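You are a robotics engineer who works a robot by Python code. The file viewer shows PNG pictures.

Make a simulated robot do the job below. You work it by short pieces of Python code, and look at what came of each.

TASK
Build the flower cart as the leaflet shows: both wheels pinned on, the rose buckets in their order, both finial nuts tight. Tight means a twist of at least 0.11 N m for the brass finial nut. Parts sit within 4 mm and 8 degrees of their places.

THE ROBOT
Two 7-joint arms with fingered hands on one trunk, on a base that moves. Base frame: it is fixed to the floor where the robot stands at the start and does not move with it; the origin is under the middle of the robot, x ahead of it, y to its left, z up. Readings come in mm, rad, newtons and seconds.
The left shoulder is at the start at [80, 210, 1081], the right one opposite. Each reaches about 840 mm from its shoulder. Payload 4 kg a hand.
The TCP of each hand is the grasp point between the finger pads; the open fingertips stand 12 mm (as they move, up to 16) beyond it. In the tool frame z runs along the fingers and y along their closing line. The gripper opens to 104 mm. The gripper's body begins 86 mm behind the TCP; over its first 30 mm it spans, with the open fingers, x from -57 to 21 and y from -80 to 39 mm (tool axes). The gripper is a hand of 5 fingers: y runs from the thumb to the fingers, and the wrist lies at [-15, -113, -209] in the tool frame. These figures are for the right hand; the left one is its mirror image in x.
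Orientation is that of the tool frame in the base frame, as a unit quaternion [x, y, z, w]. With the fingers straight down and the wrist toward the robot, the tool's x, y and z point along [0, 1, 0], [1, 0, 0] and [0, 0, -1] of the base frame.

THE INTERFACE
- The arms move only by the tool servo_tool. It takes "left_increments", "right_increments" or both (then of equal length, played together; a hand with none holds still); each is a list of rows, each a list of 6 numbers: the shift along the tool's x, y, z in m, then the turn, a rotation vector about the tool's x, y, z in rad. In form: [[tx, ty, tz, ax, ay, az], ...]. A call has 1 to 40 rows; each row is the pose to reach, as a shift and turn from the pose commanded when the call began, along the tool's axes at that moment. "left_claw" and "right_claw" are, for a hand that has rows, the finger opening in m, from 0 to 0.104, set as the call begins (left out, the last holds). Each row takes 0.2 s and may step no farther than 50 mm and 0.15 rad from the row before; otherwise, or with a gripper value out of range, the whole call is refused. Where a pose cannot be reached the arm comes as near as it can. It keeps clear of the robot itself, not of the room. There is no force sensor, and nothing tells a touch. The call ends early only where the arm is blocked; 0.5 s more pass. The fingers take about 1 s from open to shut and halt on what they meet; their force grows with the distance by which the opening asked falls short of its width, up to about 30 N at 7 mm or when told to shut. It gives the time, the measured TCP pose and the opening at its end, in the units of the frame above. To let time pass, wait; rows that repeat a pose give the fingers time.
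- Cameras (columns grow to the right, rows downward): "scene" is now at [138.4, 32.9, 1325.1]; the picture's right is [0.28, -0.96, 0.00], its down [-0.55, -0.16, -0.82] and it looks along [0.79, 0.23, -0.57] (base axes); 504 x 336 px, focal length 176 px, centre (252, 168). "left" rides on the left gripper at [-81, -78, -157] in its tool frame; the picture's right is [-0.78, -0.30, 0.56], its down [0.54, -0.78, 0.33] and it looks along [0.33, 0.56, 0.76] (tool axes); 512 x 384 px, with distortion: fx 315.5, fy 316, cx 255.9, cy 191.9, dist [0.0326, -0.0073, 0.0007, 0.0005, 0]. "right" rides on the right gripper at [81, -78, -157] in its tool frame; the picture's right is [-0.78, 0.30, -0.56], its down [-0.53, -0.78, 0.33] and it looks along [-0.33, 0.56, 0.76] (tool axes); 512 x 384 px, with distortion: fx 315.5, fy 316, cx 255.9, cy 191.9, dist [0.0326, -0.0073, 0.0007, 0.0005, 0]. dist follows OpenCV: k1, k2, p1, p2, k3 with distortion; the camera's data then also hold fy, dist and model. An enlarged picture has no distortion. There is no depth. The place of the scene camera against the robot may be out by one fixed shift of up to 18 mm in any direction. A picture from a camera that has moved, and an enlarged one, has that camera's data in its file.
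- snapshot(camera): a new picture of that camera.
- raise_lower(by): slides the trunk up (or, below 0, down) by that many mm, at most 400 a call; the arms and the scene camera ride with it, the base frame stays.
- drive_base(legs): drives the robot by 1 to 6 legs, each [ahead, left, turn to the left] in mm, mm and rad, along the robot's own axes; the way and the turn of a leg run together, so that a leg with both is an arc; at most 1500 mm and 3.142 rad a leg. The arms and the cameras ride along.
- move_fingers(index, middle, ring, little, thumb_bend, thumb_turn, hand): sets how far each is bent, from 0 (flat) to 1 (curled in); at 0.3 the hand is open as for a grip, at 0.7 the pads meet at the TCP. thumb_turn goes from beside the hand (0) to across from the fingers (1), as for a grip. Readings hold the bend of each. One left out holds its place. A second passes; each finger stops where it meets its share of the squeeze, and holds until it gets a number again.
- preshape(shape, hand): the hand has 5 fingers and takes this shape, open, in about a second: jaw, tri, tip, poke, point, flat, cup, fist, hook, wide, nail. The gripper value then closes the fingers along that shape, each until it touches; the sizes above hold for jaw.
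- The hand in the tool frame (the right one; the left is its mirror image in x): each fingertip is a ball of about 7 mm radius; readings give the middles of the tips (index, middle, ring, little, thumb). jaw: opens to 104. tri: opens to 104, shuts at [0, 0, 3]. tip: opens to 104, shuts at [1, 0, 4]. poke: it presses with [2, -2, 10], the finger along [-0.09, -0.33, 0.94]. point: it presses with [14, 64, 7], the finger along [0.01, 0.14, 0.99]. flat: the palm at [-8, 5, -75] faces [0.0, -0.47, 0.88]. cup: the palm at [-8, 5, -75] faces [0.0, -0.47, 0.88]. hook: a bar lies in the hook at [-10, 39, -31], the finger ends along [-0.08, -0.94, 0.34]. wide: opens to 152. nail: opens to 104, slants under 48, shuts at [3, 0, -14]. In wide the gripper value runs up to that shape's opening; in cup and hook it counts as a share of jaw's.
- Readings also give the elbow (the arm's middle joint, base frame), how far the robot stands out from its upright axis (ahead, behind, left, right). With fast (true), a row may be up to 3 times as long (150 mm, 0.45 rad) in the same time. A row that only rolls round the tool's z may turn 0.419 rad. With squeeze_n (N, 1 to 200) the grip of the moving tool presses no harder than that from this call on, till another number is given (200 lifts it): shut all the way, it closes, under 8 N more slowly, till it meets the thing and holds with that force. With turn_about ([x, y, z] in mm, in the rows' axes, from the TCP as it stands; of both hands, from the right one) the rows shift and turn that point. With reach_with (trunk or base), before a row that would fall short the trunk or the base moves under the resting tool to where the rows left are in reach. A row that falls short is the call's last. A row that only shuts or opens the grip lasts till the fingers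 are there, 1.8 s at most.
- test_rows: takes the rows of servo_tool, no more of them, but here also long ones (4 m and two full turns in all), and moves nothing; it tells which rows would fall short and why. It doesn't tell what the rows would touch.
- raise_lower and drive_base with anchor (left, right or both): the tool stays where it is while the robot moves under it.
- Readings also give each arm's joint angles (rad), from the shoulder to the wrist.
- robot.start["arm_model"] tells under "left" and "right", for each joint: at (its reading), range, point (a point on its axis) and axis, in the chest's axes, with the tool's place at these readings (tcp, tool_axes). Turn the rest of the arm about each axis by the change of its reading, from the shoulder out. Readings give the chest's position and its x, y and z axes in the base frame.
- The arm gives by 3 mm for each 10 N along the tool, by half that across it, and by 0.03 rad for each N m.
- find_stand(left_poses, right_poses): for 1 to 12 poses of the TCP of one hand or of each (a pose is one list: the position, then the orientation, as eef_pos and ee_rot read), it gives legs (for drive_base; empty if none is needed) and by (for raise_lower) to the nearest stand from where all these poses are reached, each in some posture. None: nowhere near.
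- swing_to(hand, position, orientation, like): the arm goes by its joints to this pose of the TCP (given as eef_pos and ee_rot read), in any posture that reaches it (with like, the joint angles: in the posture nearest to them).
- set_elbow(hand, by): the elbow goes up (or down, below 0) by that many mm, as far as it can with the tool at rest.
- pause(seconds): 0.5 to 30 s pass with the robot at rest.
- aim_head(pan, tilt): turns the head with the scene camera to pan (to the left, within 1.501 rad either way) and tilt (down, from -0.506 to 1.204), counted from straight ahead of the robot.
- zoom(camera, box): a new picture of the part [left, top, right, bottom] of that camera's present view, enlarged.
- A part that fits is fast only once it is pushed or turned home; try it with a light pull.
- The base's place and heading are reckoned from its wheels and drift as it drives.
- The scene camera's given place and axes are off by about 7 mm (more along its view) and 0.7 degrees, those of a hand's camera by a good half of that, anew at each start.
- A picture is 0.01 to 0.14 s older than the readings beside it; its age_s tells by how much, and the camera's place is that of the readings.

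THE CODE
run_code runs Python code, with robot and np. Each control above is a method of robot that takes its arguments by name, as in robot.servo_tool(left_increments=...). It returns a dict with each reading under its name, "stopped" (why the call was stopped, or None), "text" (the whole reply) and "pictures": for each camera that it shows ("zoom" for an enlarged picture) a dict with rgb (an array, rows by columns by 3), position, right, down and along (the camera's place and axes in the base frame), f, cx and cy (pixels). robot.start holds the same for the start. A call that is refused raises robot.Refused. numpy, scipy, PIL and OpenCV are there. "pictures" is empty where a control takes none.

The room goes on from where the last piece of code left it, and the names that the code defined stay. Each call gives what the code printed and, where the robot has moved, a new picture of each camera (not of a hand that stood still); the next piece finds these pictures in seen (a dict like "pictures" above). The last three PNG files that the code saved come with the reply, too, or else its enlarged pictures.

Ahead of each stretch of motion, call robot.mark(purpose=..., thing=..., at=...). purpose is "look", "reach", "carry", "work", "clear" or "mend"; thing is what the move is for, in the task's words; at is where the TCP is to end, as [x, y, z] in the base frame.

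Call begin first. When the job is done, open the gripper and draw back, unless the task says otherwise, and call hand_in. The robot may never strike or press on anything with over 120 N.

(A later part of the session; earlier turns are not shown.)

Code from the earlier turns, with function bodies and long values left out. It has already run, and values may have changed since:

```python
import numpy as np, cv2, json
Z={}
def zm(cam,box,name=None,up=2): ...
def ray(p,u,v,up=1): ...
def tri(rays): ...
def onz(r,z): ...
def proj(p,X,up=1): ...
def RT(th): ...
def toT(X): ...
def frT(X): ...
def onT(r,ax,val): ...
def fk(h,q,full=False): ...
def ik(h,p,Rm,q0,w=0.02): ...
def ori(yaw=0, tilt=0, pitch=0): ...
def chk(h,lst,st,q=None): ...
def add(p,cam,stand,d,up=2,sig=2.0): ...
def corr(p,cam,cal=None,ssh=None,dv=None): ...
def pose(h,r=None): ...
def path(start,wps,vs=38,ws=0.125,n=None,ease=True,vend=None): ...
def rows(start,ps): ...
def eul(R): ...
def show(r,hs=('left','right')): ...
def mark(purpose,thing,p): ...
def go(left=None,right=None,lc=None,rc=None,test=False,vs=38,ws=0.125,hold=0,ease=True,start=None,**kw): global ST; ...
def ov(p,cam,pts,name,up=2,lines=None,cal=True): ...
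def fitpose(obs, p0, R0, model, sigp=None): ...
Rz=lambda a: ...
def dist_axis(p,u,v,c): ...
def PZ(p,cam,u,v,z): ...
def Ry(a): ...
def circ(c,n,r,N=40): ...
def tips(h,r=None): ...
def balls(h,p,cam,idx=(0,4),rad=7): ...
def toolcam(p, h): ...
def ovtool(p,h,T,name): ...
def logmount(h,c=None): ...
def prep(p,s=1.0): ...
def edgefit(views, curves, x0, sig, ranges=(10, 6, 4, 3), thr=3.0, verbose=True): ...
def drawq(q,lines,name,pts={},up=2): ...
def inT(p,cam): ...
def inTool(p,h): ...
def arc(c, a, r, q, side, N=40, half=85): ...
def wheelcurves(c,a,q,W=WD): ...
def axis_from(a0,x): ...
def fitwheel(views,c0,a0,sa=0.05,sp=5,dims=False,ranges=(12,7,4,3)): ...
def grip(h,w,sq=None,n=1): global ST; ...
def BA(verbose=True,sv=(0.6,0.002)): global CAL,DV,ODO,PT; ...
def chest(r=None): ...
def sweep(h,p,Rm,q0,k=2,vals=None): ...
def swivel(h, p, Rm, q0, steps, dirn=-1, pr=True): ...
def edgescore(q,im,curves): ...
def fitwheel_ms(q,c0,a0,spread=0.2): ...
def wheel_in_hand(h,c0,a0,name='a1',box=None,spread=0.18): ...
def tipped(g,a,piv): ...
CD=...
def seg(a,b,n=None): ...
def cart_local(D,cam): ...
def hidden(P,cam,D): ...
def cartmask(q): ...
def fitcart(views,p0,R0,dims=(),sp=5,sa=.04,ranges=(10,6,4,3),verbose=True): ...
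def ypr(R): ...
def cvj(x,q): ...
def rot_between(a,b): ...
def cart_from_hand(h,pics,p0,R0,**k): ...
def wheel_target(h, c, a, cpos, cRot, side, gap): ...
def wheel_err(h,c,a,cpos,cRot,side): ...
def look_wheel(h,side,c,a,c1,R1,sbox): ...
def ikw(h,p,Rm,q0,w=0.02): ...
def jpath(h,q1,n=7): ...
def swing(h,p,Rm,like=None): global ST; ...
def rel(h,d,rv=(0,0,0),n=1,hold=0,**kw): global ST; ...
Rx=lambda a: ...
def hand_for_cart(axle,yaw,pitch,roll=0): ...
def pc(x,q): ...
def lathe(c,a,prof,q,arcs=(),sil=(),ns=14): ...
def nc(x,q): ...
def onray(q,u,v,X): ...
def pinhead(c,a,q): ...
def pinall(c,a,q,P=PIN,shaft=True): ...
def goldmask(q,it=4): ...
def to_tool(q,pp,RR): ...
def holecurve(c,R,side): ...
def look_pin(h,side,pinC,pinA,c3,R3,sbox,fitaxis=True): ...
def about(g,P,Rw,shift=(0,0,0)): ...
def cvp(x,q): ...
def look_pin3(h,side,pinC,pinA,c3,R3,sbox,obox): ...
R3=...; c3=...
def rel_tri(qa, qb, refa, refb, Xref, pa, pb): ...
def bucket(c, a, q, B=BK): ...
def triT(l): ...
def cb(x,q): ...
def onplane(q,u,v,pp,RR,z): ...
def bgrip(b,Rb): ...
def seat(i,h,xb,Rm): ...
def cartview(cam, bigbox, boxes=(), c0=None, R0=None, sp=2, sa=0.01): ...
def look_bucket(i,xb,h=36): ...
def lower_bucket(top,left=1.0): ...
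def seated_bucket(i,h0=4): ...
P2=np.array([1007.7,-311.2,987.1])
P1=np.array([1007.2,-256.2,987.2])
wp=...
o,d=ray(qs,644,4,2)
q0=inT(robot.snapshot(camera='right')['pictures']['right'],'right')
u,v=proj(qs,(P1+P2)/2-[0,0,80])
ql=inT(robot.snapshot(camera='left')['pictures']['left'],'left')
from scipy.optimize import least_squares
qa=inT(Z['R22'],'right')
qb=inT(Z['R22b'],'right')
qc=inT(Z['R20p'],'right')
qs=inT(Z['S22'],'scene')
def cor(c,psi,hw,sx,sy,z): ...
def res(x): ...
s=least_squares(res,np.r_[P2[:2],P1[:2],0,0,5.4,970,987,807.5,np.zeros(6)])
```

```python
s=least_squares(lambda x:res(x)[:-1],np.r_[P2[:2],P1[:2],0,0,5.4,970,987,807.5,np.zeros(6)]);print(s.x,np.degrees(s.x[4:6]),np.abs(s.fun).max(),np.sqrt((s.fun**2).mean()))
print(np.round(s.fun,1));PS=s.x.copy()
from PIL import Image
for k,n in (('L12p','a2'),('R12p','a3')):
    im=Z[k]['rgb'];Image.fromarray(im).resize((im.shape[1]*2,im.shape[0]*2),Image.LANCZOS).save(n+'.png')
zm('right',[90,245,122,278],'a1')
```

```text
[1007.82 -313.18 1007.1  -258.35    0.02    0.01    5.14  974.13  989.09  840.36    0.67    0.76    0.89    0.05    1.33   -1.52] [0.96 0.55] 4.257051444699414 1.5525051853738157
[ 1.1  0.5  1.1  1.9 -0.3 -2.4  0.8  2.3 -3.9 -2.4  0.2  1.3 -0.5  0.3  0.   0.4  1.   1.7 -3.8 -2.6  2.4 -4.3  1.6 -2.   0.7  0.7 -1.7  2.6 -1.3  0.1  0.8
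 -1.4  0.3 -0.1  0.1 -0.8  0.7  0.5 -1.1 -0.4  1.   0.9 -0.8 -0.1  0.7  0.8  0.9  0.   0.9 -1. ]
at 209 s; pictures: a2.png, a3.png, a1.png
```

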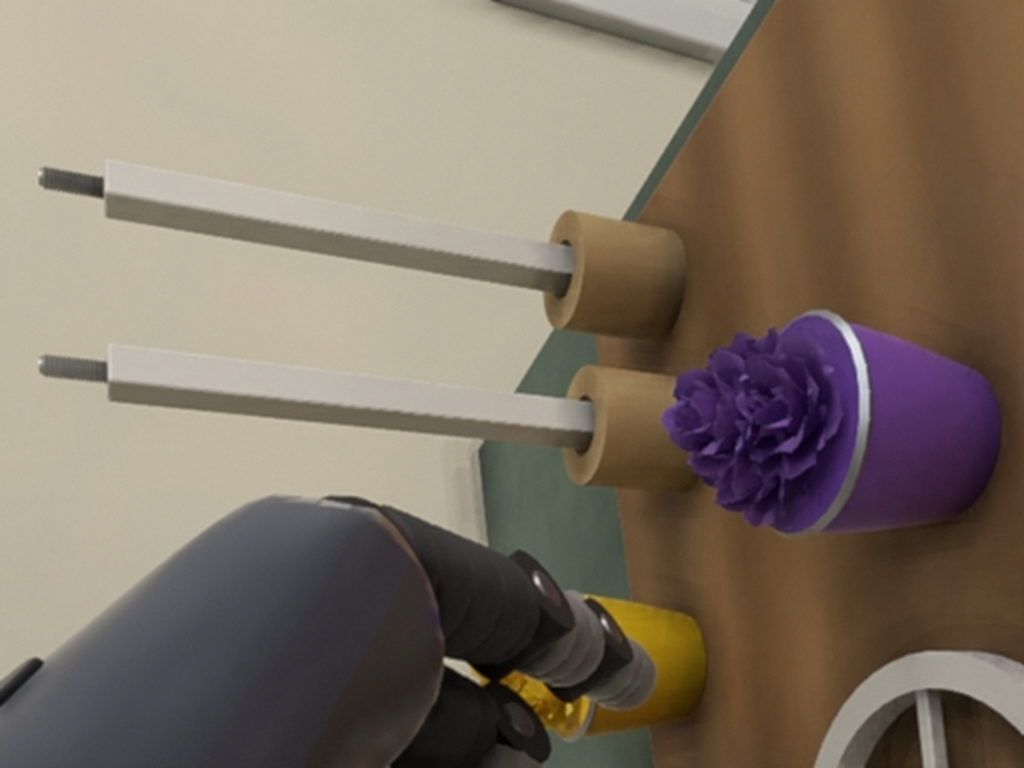

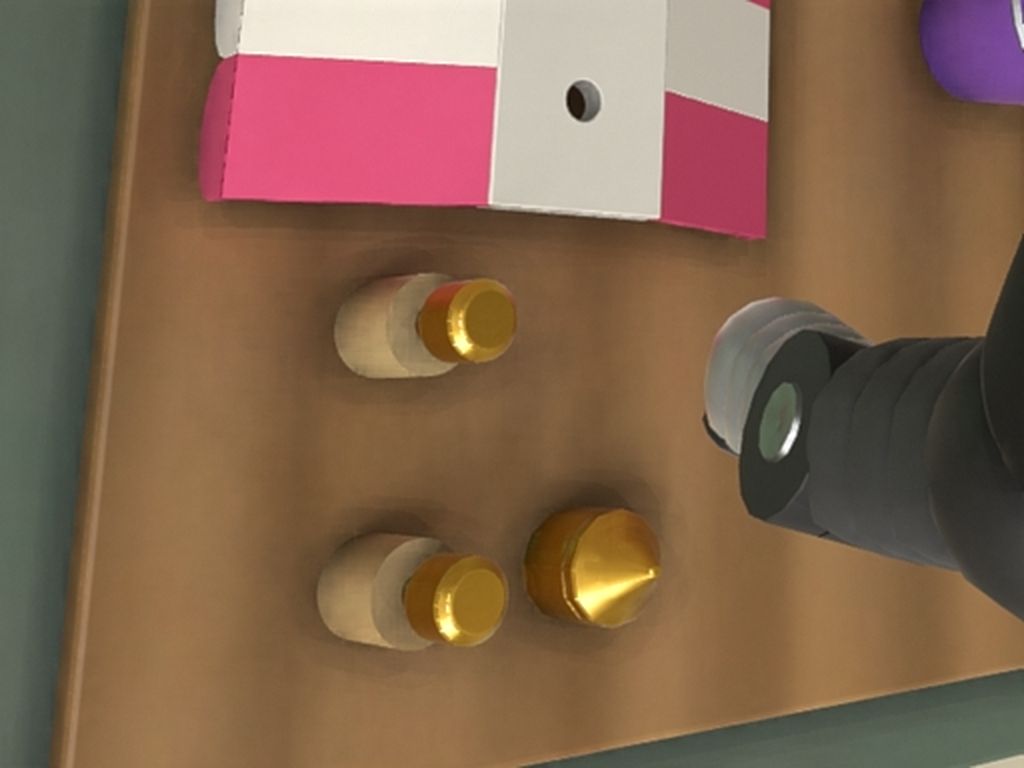

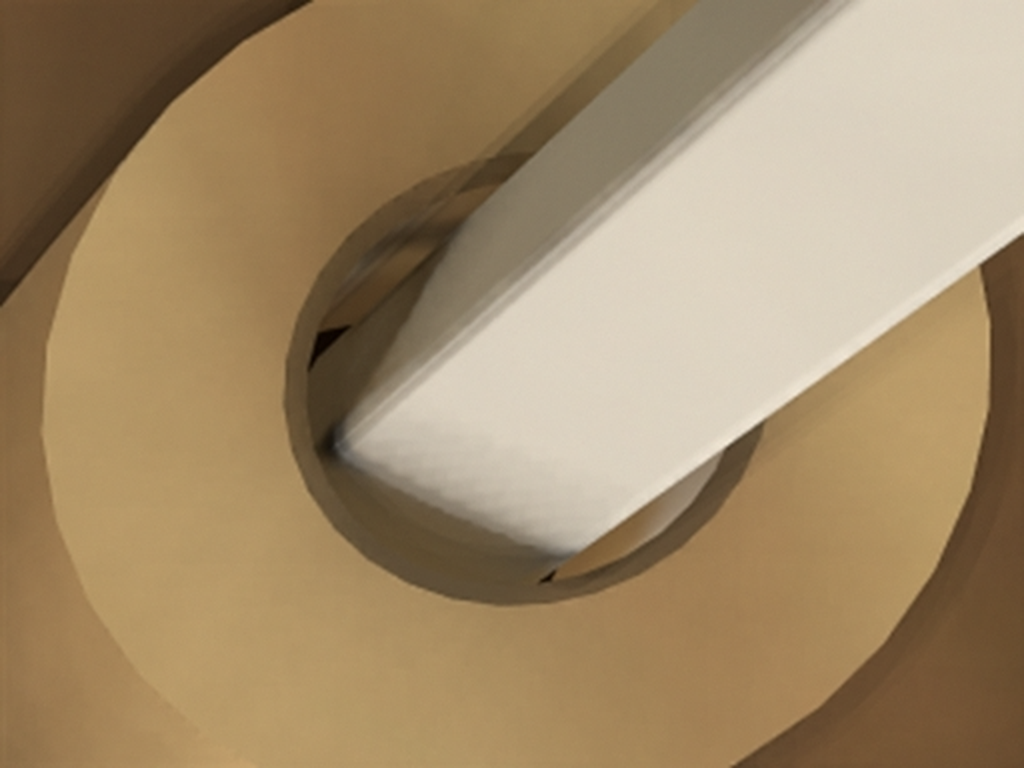

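```python
g=pose('right')
tgt=np.array([1008.1,-312.6,968.6])
go(right=[(np.r_[tgt[:2],g[0][2]-14],ori(.8),14),(tgt,ori(.8),14)],rc=26)
print(tips('right'))
Z['R23']=zm('right',[190,180,300,310],'a1')
qs=inT(robot.snapshot(camera='scene')['pictures']['scene'],'scene');u,v=proj(qs,P2-[0,0,20])
Z['S23']=zm('scene',[u-24,v-16,u+24,v+16],'a2')
```

```text
5 rows
right [1008.6 -309.9  967.9] [0.8 0.1 0.1] w 27.1 q [ 0.85  1.4  -1.    0.76  1.17 -1.18 -0.22] elb [ 606. -289. 1096.]
  err [ 0.5  2.7 -0.7] [ 0.06 -0.1   0.04]
[[1028.54 -301.02  964.64]
 [1028.01 -318.93  963.82]
 [1002.35 -335.37 1022.96]
 [1000.2  -346.51 1029.55]
 [ 987.07 -310.03  964.36]]
at 210 s; pictures: scene, right, a1.png, a2.png
```

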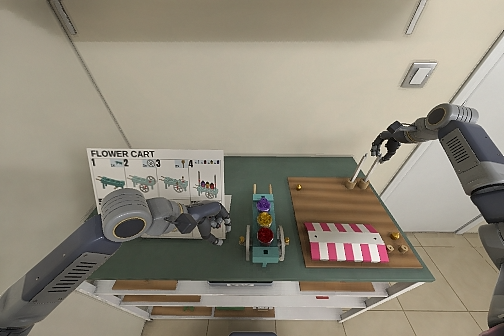

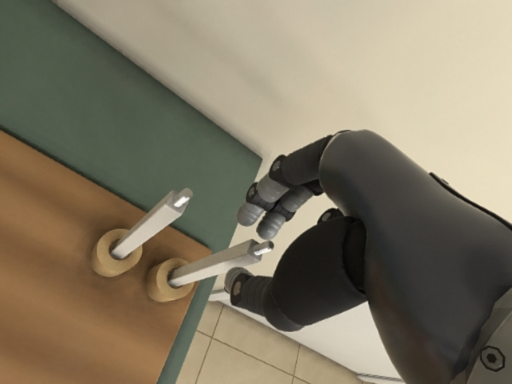

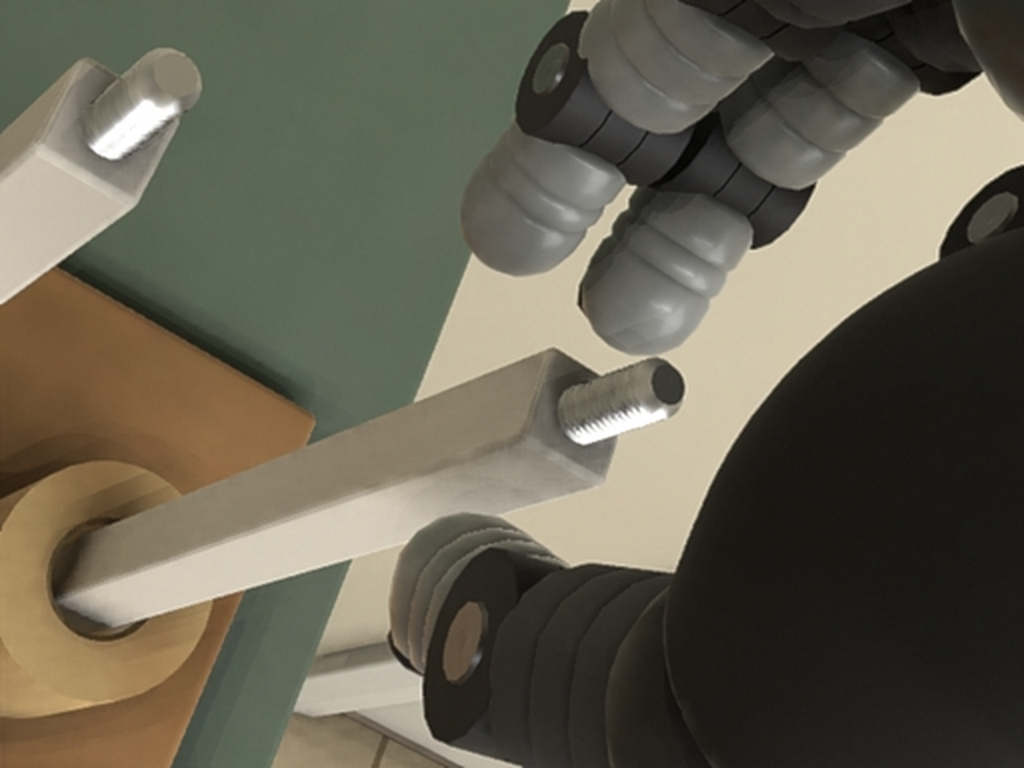

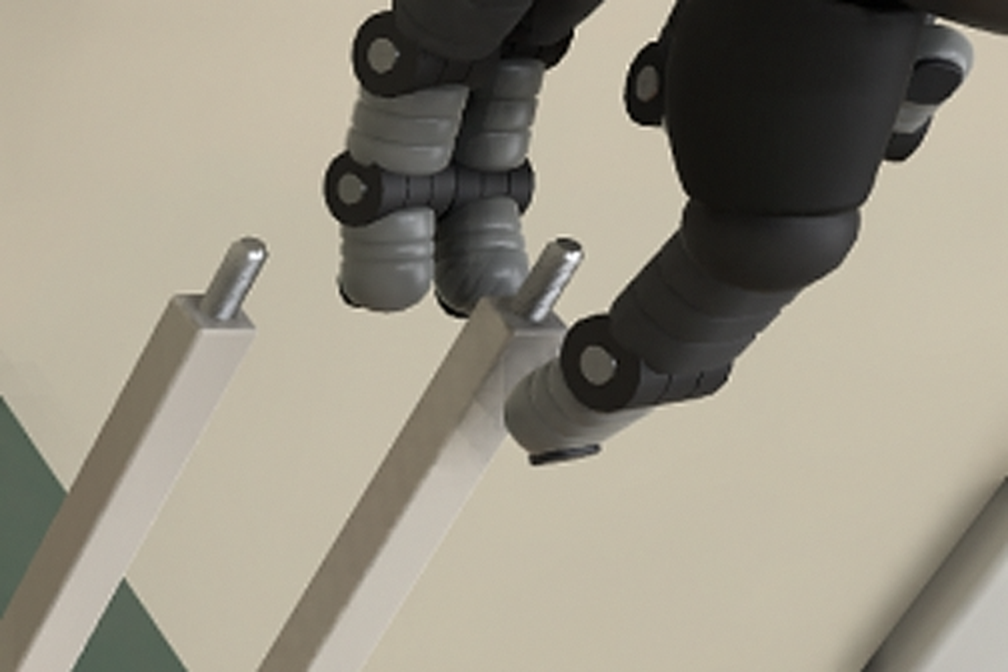

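```python
pp,RR=pose('right');T=tips('right')
qa=inT(Z['R23'],'right');qs=inT(Z['S23'],'scene')
print([np.round(proj(qa,t,2)) for t in T[[0,1,4]]],[np.round(proj(qs,t,2)) for t in T[[0,1,4]]])
X=rel_tri(qa,qs,(523,214),(386,266),T[0],(666,383),(567,246));print(X)
X=rel_tri(qa,qs,(642,296),(480,274),T[1],(666,383),(567,246));print(X)
def res2(x):
    c=x[:2];psi=x[2];zs=x[3];r=[]
    for X,uv in ((cor(c,psi,5.2,1,1,zs),(553,346)),(cor(c,psi,5.2,-1,1,zs),(520,437)),(cor(c,psi,5.2,-1,-1,zs),(605,487)),(np.r_[c,zs+15],(666,383))): r.extend(proj(qa,X,2)-uv)
    r.extend(proj(qa,np.r_[PS[2:4]+c-PS[:2],zs+15],2)-(172,77))
    return r
s=least_squares(res2,[1008,-313,0,974]);print(s.x,np.round(s.fun,1),RR.T@(np.r_[s.x[:2],s.x[3]]-pp))
```

```text
[array([521., 215.]), array([641., 304.]), array([456., 608.])] [array([384., 276.]), array([482., 282.]), array([553., 422.])]
(array([-19.23, -12.65,  19.45]), array([0.49, 0.49]))
(array([-19.89,   5.71,  21.5 ]), array([0.41, 0.41]))
[1007.23 -311.04    0.02  973.46] [-0.2 -0.   1.1  0.4 -1.8 -1.2  0.4  1.8  0.3 -0.9] [-1.1  -1.34 -5.56]
at 210 s; pictures: none, as the robot has not moved
```

```python
grip('right',0,8)
Z['R24']=zm('right',[150,200,300,312],'a1')
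qs=inT(robot.snapshot(camera='scene')['pictures']['scene'],'scene');u,v=proj(qs,P2-[0,0,20])
Z['S24']=zm('scene',[u-24,v-16,u+24,v+16],'a2')
```

```text
right w 7.8 tips [[9.2, 5.6, 3.4], [-9.0, 8.7, 3.5], [1.3, -15.6, 3.0]]
at 212 s; pictures: scene, right, a1.png, a2.png
```

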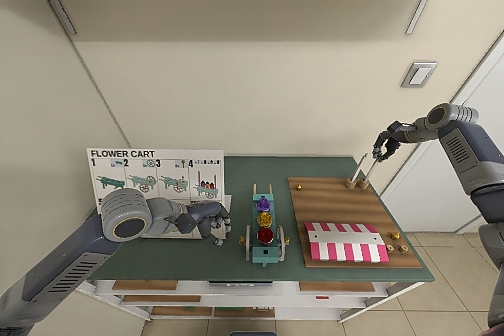

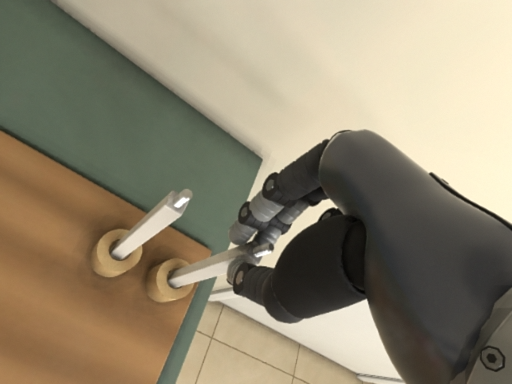

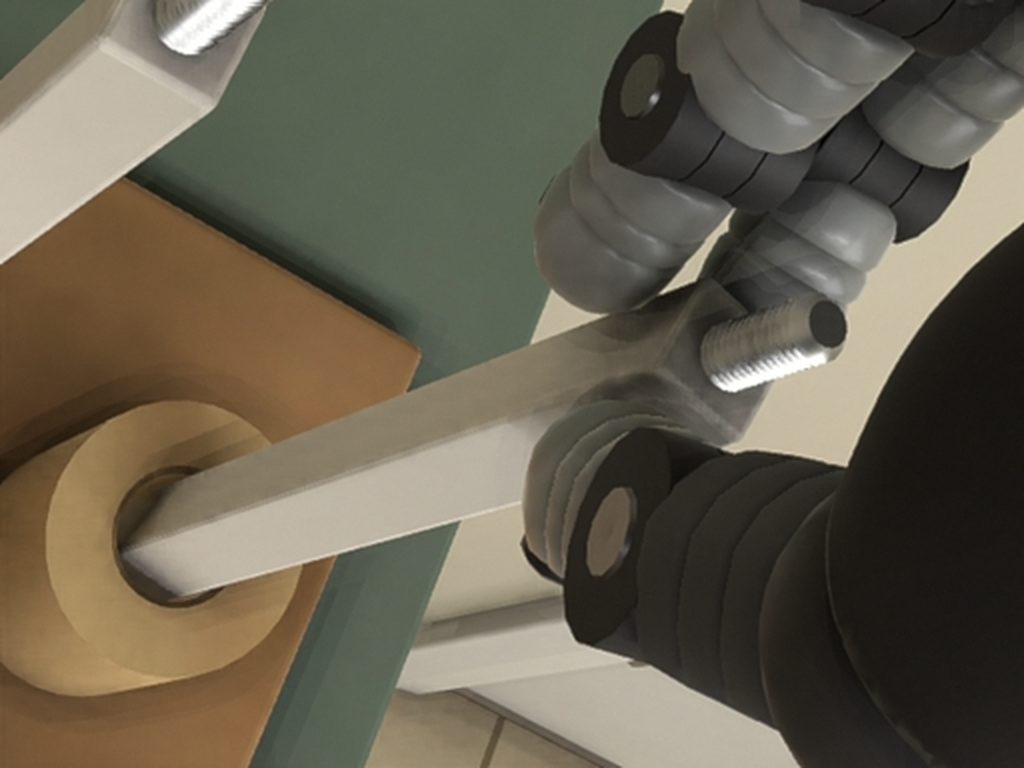

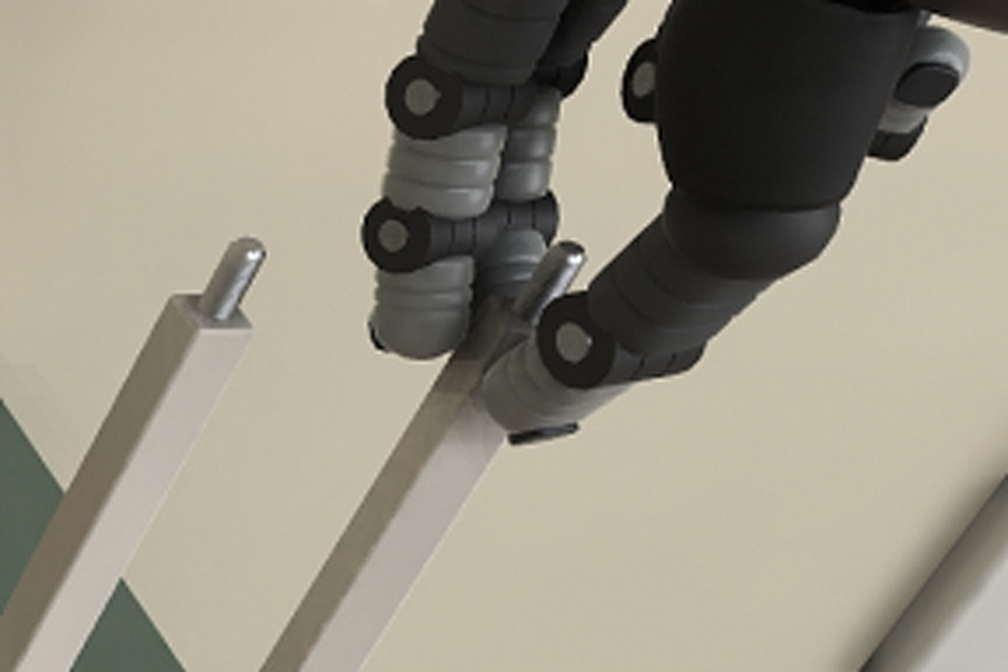

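```python
g=pose('right')
SB=c3+R3@[CD['sx'],0,0];SF=c3+R3@[-CD['sx'],0,0];print(SB,SF)
mark('carry','post',SB+[0,0,132])
wp=[(g[0]+[0,0,16],g[1],8),(g[0]+[0,0,50],g[1],14),(np.array([975,-305,1040.]),ori(5),22),(np.array([920,-220,1072.]),ori(25)),(np.array([888,0,1088.]),ori(68)),(np.r_[SB[:2]+[3,-12],1082],ori(89),22),(np.r_[SB[:2],1068],ori(90.5),10)]
t=go(right=wp,test=True);print(t['text'][:60])
go(right=wp[:2],ease=False)
print(tips('right')@np.eye(3))
Z['R25']=zm('right',[140,200,290,312],'a1')
qs=inT(robot.snapshot(camera='scene')['pictures']['scene'],'scene');u,v=proj(qs,P2-[0,0,40])
Z['S25']=zm('scene',[u-42,v-28,u+42,v+28],'a2')
```

```text
[870.08 123.99 894.24] [683.3  121.13 894.3 ]
24 rows: every row is in reach
right fingertips at the last pose, as now bent (base frame): [[742.0, 457.0, 1066.0], [757.0, 467.0, 1066.0], [778.0, 459.0, 1125.0], [789.0, 462.0, 1131.0], [758.0, 441.0, 1067.0]]
every row is in reach
right fingertips at the last pose, as 
5 rows
right [1011.3 -310.6 1019.1] [0.8 0.1 0.1] w 4.2 q [ 0.83  1.5  -0.96  0.72  1.18 -1.26 -0.22] elb [ 615. -286. 1124.]
  err [ 2.6 -1.   0.9] [0. 0. 0.]
[[1013.79 -302.91 1016.61]
 [1019.63 -319.42 1014.6 ]
 [1004.16 -335.73 1082.66]
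 [1006.21 -346.8  1088.75]
 [ 998.99 -309.83 1017.38]]
at 213 s; pictures: scene, right, a1.png, a2.png
```

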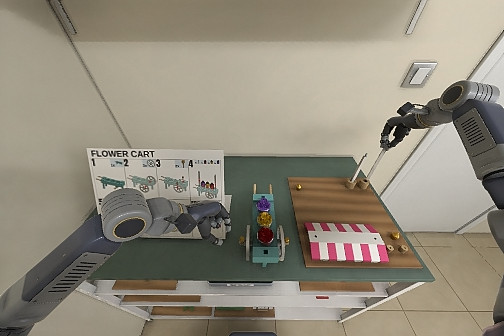

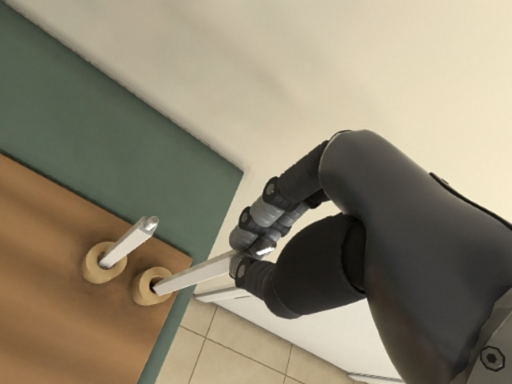

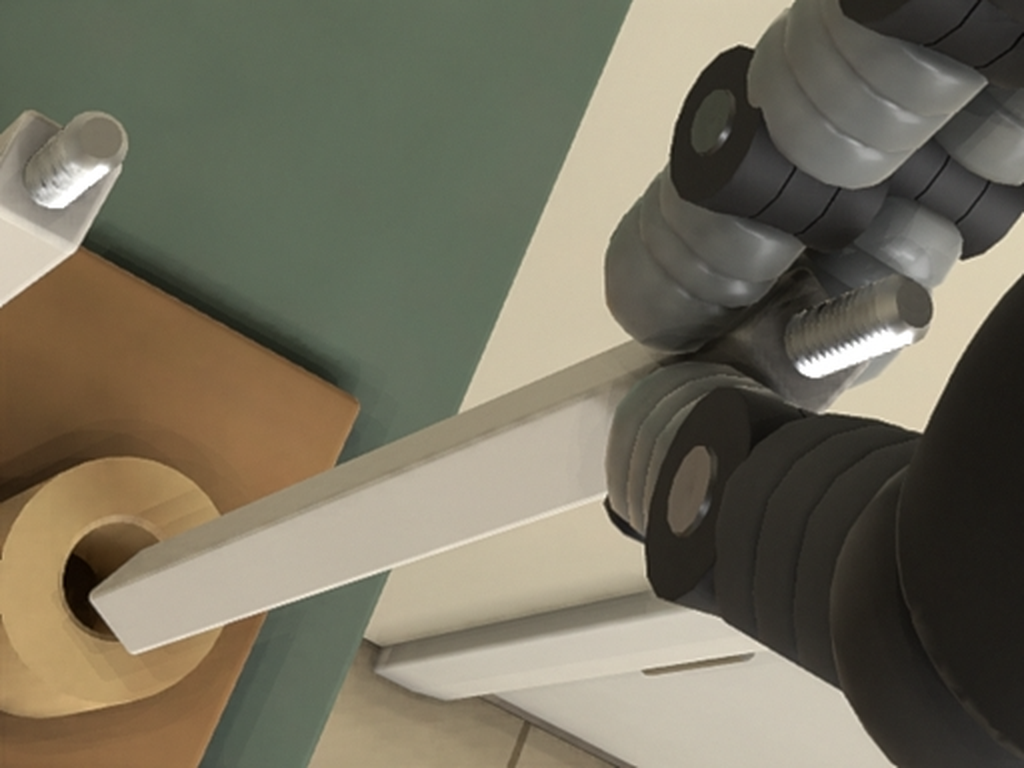

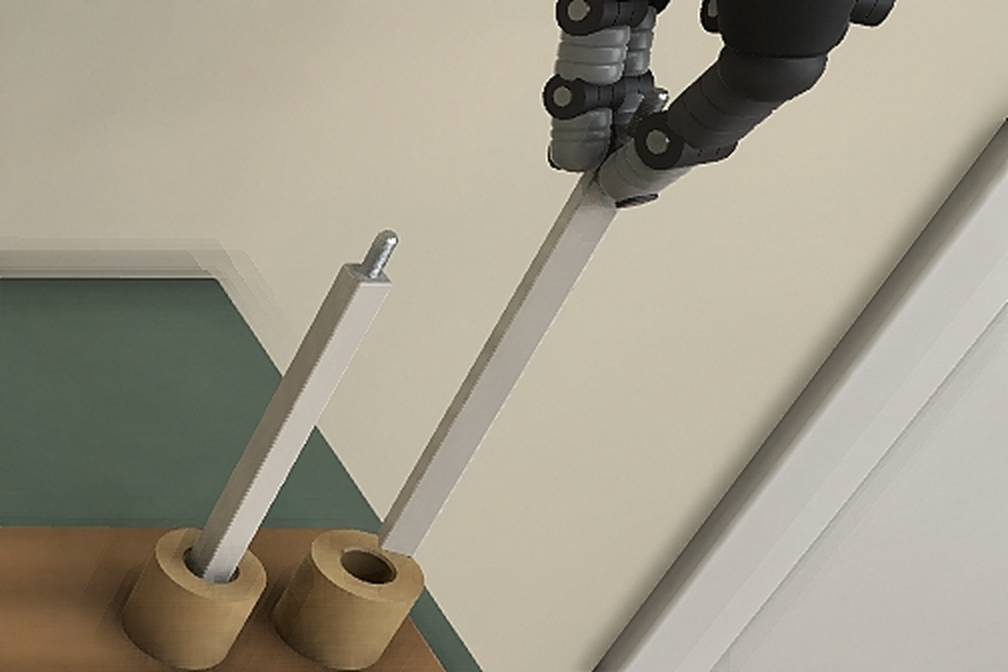

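```python
def tt(h='right'):
    pp,RR=pose(h);return np.round((tips(h)-pp)@RR,1)[[0,1,4]].tolist()
print(tt())
r=robot.pause(seconds=1.5);ST=r
print(tt());print(r['text'][:900])
Z['R26']=zm('right',[140,200,290,312],'a1')
print(np.abs(Z['R26']['rgb'].astype(int)-Z['R25']['rgb']).mean())
```

```text
[[7.7, 2.6, 2.5], [-8.9, 8.2, 4.5], [1.0, -12.3, 1.7]]
[[7.5, 2.1, 3.3], [-8.9, 8.2, 4.5], [0.0, -12.0, 2.0]]
t: 214.6
left_eef_pos: [561.8, 496.8, 935.2]
left_ee_rot: [0.702, 0.681, -0.148, 0.143]
left_grip_width: 26.1
left_shape: tip
left_bend: [0.59, 0.93, 0.95, 0.96, 0.6, 1.0]
left_fingertips: [[0.3, 19.9, 4.1], [8.3, -3.8, -47.8], [24.4, -6.7, -55.9], [37.1, -7.6, -62.0], [-0.3, -21.1, 1.8]]
left_joint angles: [1.145, 0.958, -1.431, 2.208, 1.136, -1.267, 0.607]
left_elbow: [221.9, 741.5, 983.3]
right_eef_pos: [1052.4, 111.5, 1020.1]
right_ee_rot: [0.545, 0.839, 0.001, 0.0]
right_grip_width: 4.3
right_shape: tri
right_bend: [0.71, 0.69, 1.0, 1.0, 0.66, 1.0]
right_fingertips: [[7.5, 2.1, 3.3], [-8.9, 8.2, 4.5], [-25.6, -5.6, -64.9], [-37.3, -5.9, -69.9], [0.0, -12.0, 2.0]]
right_joint angles: [0.829, 1.497, -0.96, 0.721, 1.18, -1.264, -0.222]
right_elbow: [678.2, -21.1, 1124.5]
trunk travel left (down, up): [-534.0, 306.0]
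robot x, y, heading: [253.3, 270.1, 0.419]
stands out: [713.0, 270.0, 
12.246754964192709
at 215 s; pictures: scene, a1.png
```

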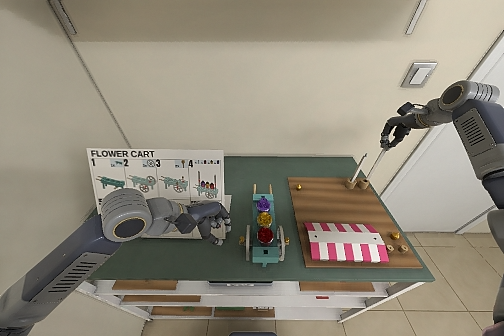

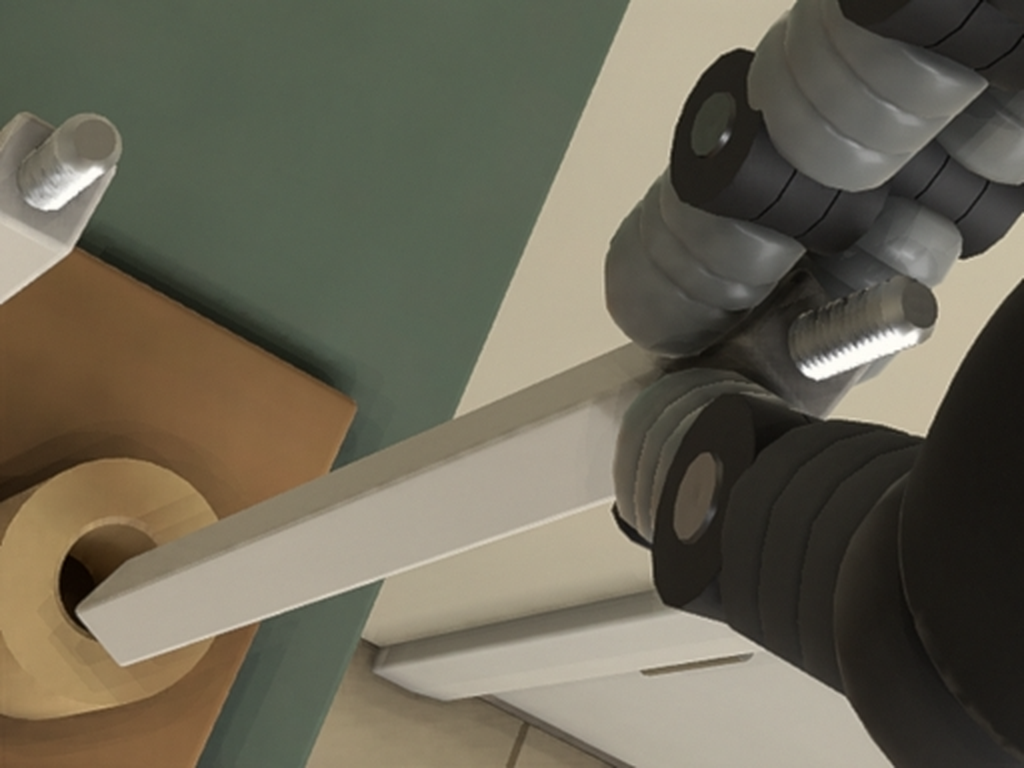

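```python
r=robot.pause(seconds=2);ST=r
print(tt())
Z['R27']=zm('right',[140,200,290,312],'a1')
qs=inT(robot.snapshot(camera='scene')['pictures']['scene'],'scene');u,v=proj(qs,P2-[0,0,40])
Z['S27']=zm('scene',[u-42,v-28,u+42,v+28],'a2')
```

```text
[[7.5, 2.1, 3.3], [-9.5, 6.4, 3.3], [0.2, -12.1, 3.6]]
at 217 s; pictures: scene, a1.png, a2.png
```

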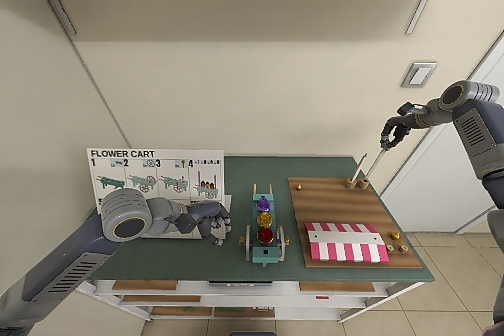

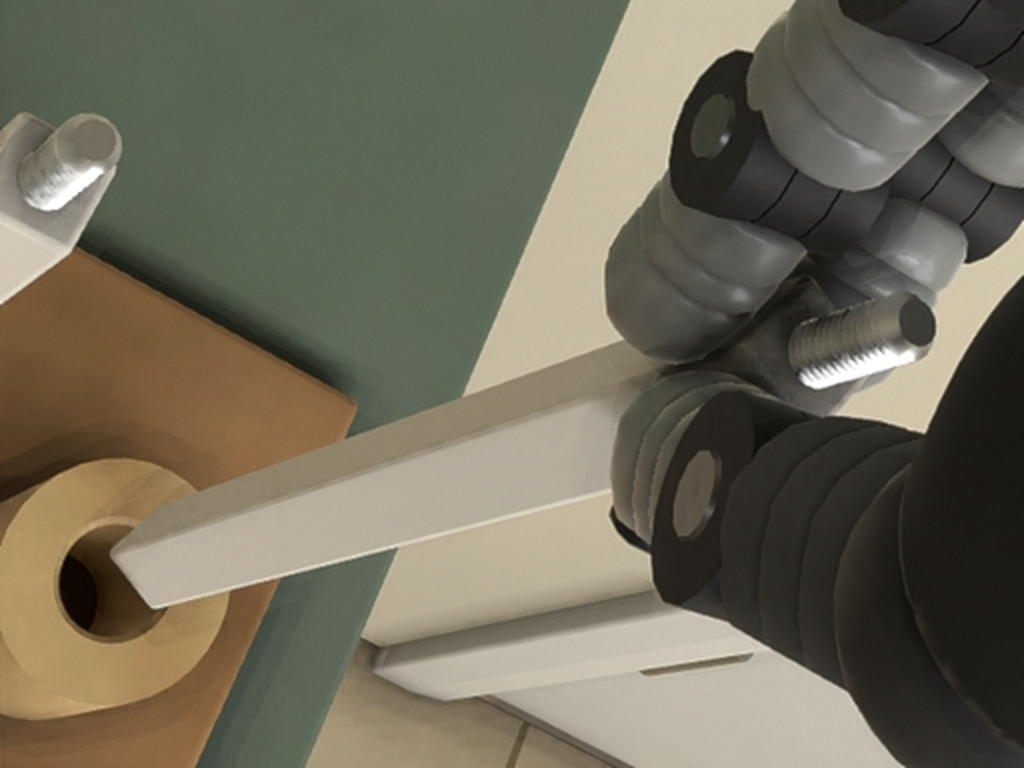

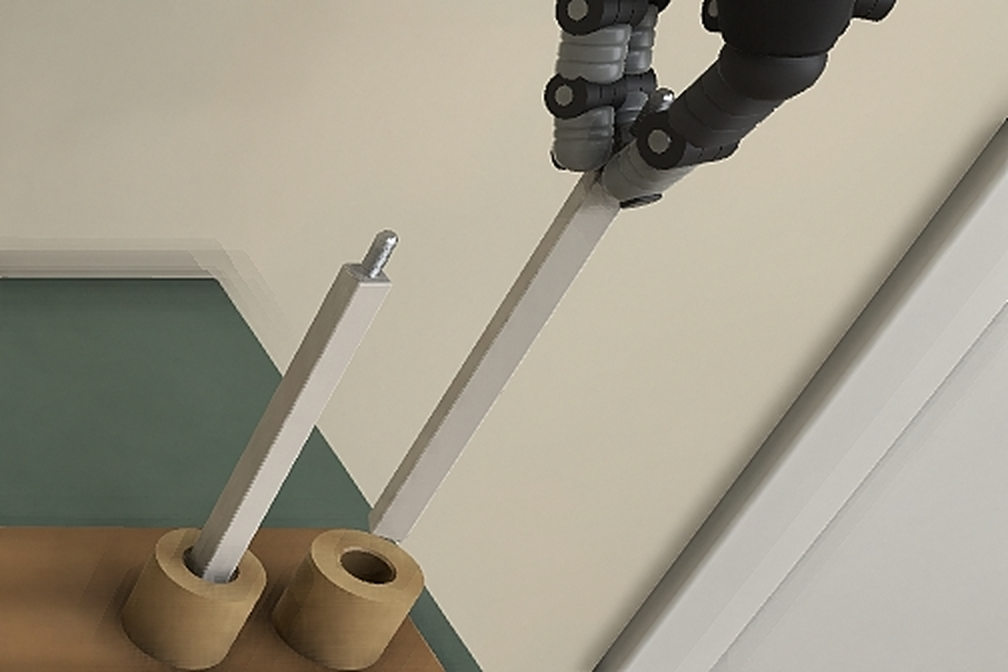

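```python
PL=166.;HW=5.25
def pframe(ab,psi):
    a=np.array([ab[0],ab[1],1.]);a/=np.linalg.norm(a)
    e1=np.array([np.cos(psi),np.sin(psi),0]);e1-=a*(a@e1);e1/=np.linalg.norm(e1)
    return np.c_[e1,np.cross(a,e1),a]
def postlines(b,F,q,z0=0,z1=PL,hw=None,bottom=True,topf=False,step=4):
    hw=hw or HW;cam=F.T@(q['position']-b);L=[]
    N=[(1,0),(0,1),(-1,0),(0,-1)];vis=[np.dot(n,cam[:2])>hw+1 for n in N]
    C=[(1,1),(-1,1),(-1,-1),(1,-1)]
    for i,cc in enumerate(C):
        if vis[i] or vis[(i+1)%4]:
            L.append(np.array([b+F@[cc[0]*hw,cc[1]*hw,z] for z in np.arange(z0+1.5,z1,step)]))
    for i in range(4):
        p0=np.array(C[i-1])*hw;p1=np.array(C[i])*hw
        if bottom and vis[i]:L.append(np.array([b+F@np.r_[p0+(p1-p0)*t,0] for t in np.linspace(.12,.88,8)]))
        if topf:L.append(np.array([b+F@np.r_[p0+(p1-p0)*t,PL] for t in np.linspace(.12,.88,8)]))
    return L
qa=inT(Z['R27'],'right');qs=inT(Z['S27'],'scene')
H2=np.array([1007.8,-313.2,843.5])
def tube(c,q): return [circ(c,np.array([0,0,1.]),18.,60)]
def shiftq(q,d):
    q=dict(q);q['position']=q['position']+d;return q
def anchor(q,uv,X):
    o,d=ray(q,*uv,2);return shiftq(q,X-(o+d*((X-o)@d)/(d@d)))
qa=anchor(qa,(109,580),H2);qs=anchor(qs,(366,566),H2)
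def r3(x):
    b=x[:3];F=pframe(x[3:5],x[5]);r=[]
    for q,l,uv in ((qa,(-HW,HW,0),(110,553)),(qa,(-HW,-HW,0),(153,609)),(qa,(0,0,PL+15),(916,318)),(qs,(-HW,HW,0),(375,534)),(qs,(-HW,-HW,0),(403,541)),(qs,(0,0,PL+15),(666,93))):
        r.extend(proj(q,b+F@l,2)-uv)
    return r
s=least_squares(r3,[1010,-313,858,0,0,-.4]);print(s.x,np.degrees(s.x[5]),np.round(s.fun,1))
x=edgefit([qa,qs],lambda x,q:postlines(x[:3],pframe(x[3:5],x[5]),q,0,130),s.x,[1,1,1,.01,.01,.08],(6,4,3));print(x,np.degrees(x[5]),x[:3]-H2)
for q,n in((qa,'a1'),(qs,'a2')):drawq(q,postlines(x[:3],pframe(x[3:5],x[5]),q,topf=True)+tube(H2,q)+[circ(H2,np.array([0,0,1.]),9.,30)],n)
xp=x.copy()
```

```text
[1010.33 -314.78  859.08   -0.     -0.02   -0.4 ] -23.14929890232557 [ 0.1 -0.   1.5  0.5 -0.7  0.1 -4.8  0.8  0.7  2.9  2.  -3.8]
edges 230 inliers 191 med 0.45
[1010.   -314.11  859.88   -0.01   -0.02   -0.34] -19.44931199298307 [ 2.2  -0.91 16.38]
at 217 s; pictures: a1.png, a2.png
```

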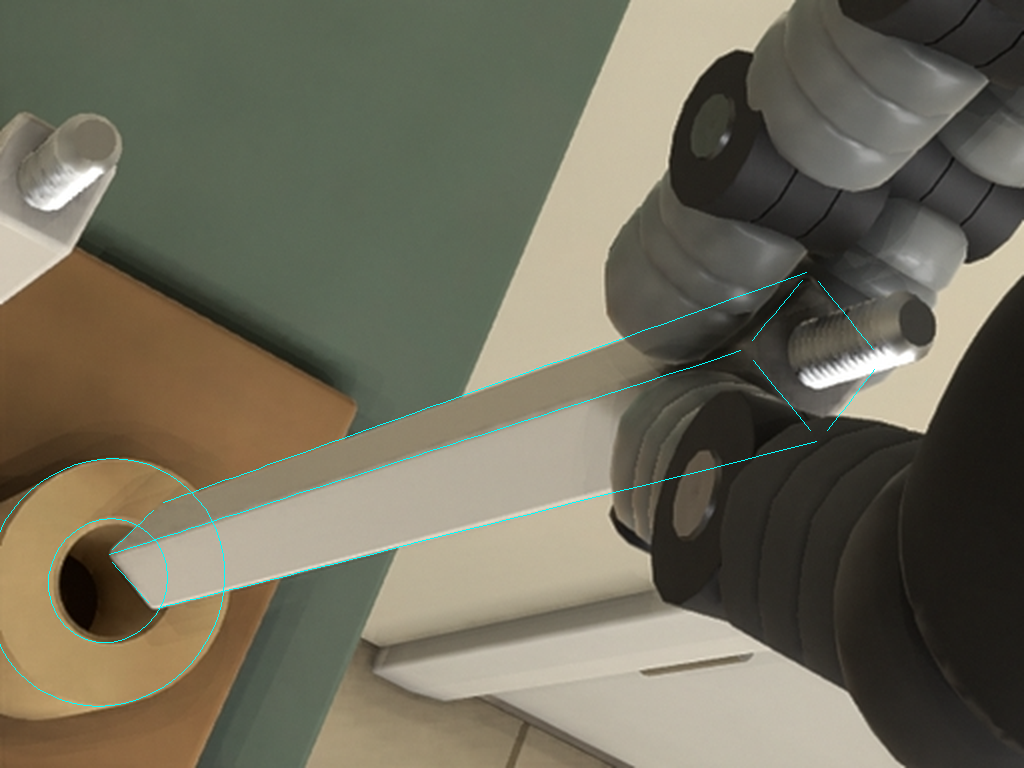

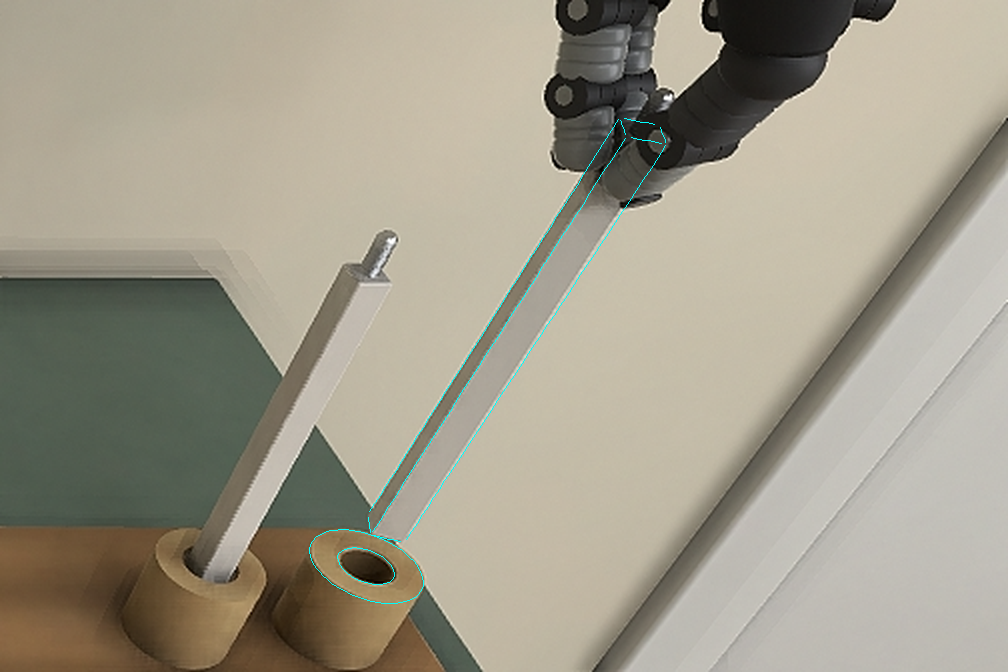

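```python
pp,RR=pose('right')
Fp=pframe(xp[3:5],xp[5]);off=inT(Z['R27'],'right')['position']-qa['position']
bT=RR.T@(xp[:3]+off-pp);FT=RR.T@Fp;print(bT,off)
def post_pose(S,h,yaw):
    Rm=Rz(np.radians(yaw))@FT.T if abs(Rz(1)[0,0]-np.cos(1))<1e-6 else Rz(yaw)@FT.T
    return S+[0,0,h]-Rm@bT,Rm
pe,Re=post_pose(SB,9,90.6);print(pe,eul(Re))
wp=[(np.array([975,-305,1040.]),ori(8),22),(np.array([920,-220,1072.]),ori(32)),(np.array([888,0,1088.]),ori(85)),(pe+[3,-12,14],Re,22),(pe,Re,8)]
t=go(right=wp+[(pe-[0,0,42],Re)],test=True);print(t['text'][:40])
ikw('right',pe,Re,np.array([0.33,1.47,-0.94,1.14,1.66,-1.63,-0.74]))
if 'every row' in t['text']:
    go(right=wp,vs=32,ws=.11);print(tt())
```

```text
[ -1.45  -1.6  160.55] [ 0.2   1.64 -0.34]
[ 865.06  124.5  1063.72] [110.89  -1.09  -0.24]
23 rows: every row is in reach
right fingertips at the last pose, as now bent (base frame): [[737.0, 450.0, 1018.0], [746.0, 465.0, 1019.0], [764.0, 468.0, 1087.0], [774.0, 476.0, 1092.0], [753.0, 446.0, 1019.0]]
every row is in reach
right fingertips a
right q [ 0.24  1.51 -0.92  0.96  1.75 -1.8  -1.11] e 0.0 0.0 elb [ 711. -141. 1127.] wr [ 916.   23. 1274.]
24 rows
right [ 863.7  125.4 1063.9] [110.6  -1.   -0. ] w 2.8 q [ 0.25  1.5  -0.92  0.99  1.75 -1.8  -1.09] elb [ 708. -143. 1128.]
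  err [-1.3  0.9  0.2] [ 0.16  0.18 -0.24]
[[8.6, 2.3, 3.9], [-7.5, 7.2, 3.2], [0.2, -12.1, 3.6]]
at 222 s; pictures: scene, right
```

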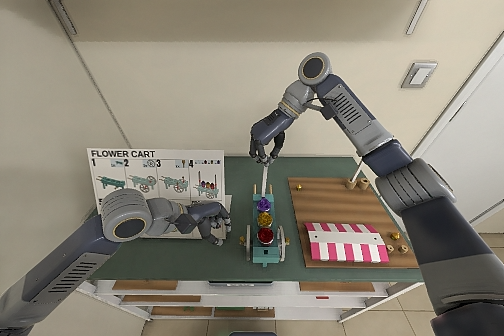

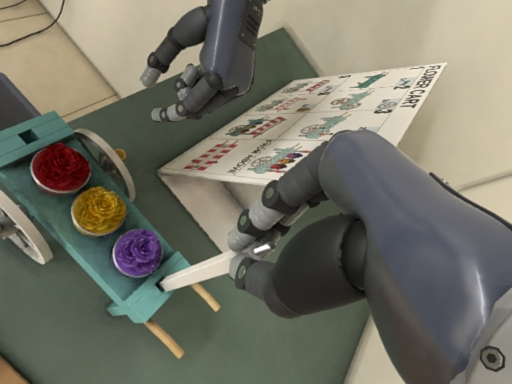

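```python
def socketlines(sx,q,hs=None):
    hs=hs or CD['sock'];c=np.array([sx,0,0.]);P=[c+[a*hs,b*hs,0] for a,b in((1,1),(-1,1),(-1,-1),(1,-1))]
    return [np.array([P[i-1]+(P[i]-P[i-1])*t for t in np.linspace(.1,.9,9)]) for i in range(4)]
def post_views(sg,cams=('right','left','scene')):
    S_=c3+R3@[sg*CD['sx'],0,0];out=[]
    for cam in cams:
        big,hw={'right':([0,100,260,370],34),'left':([190,40,460,290],36),'scene':([222,178,312,278],20)}[cam]
        q0=inT(robot.snapshot(camera=cam)['pictures'][cam],cam)
        u,v=proj(q0,S_+[0,0,10]);hv=hw*(.75 if cam!='scene' else 2/3)
        v=max(v,hv);u=max(u,hw)
        (b,q),cc,Rc=cartview(cam,big,([u-hw,v-hv,u+hw,v+hv],));out.append((b,q))
    return out
V=post_views(1)
for (b,q),n in zip(V,('a1','a2','a3')):drawq(q,socketlines(CD['sx'],q),n)
```

```text
right cart [777.38 124.85 894.47] [ 0.47 -0.29  0.19]
left cart [778.87 123.95 895.28] [ 0.44 -0.05  0.3 ]
scene cart [778.04 123.89 894.45] [0.32 0.29 0.27]
at 222 s; pictures: a1.png, a2.png, a3.png
```

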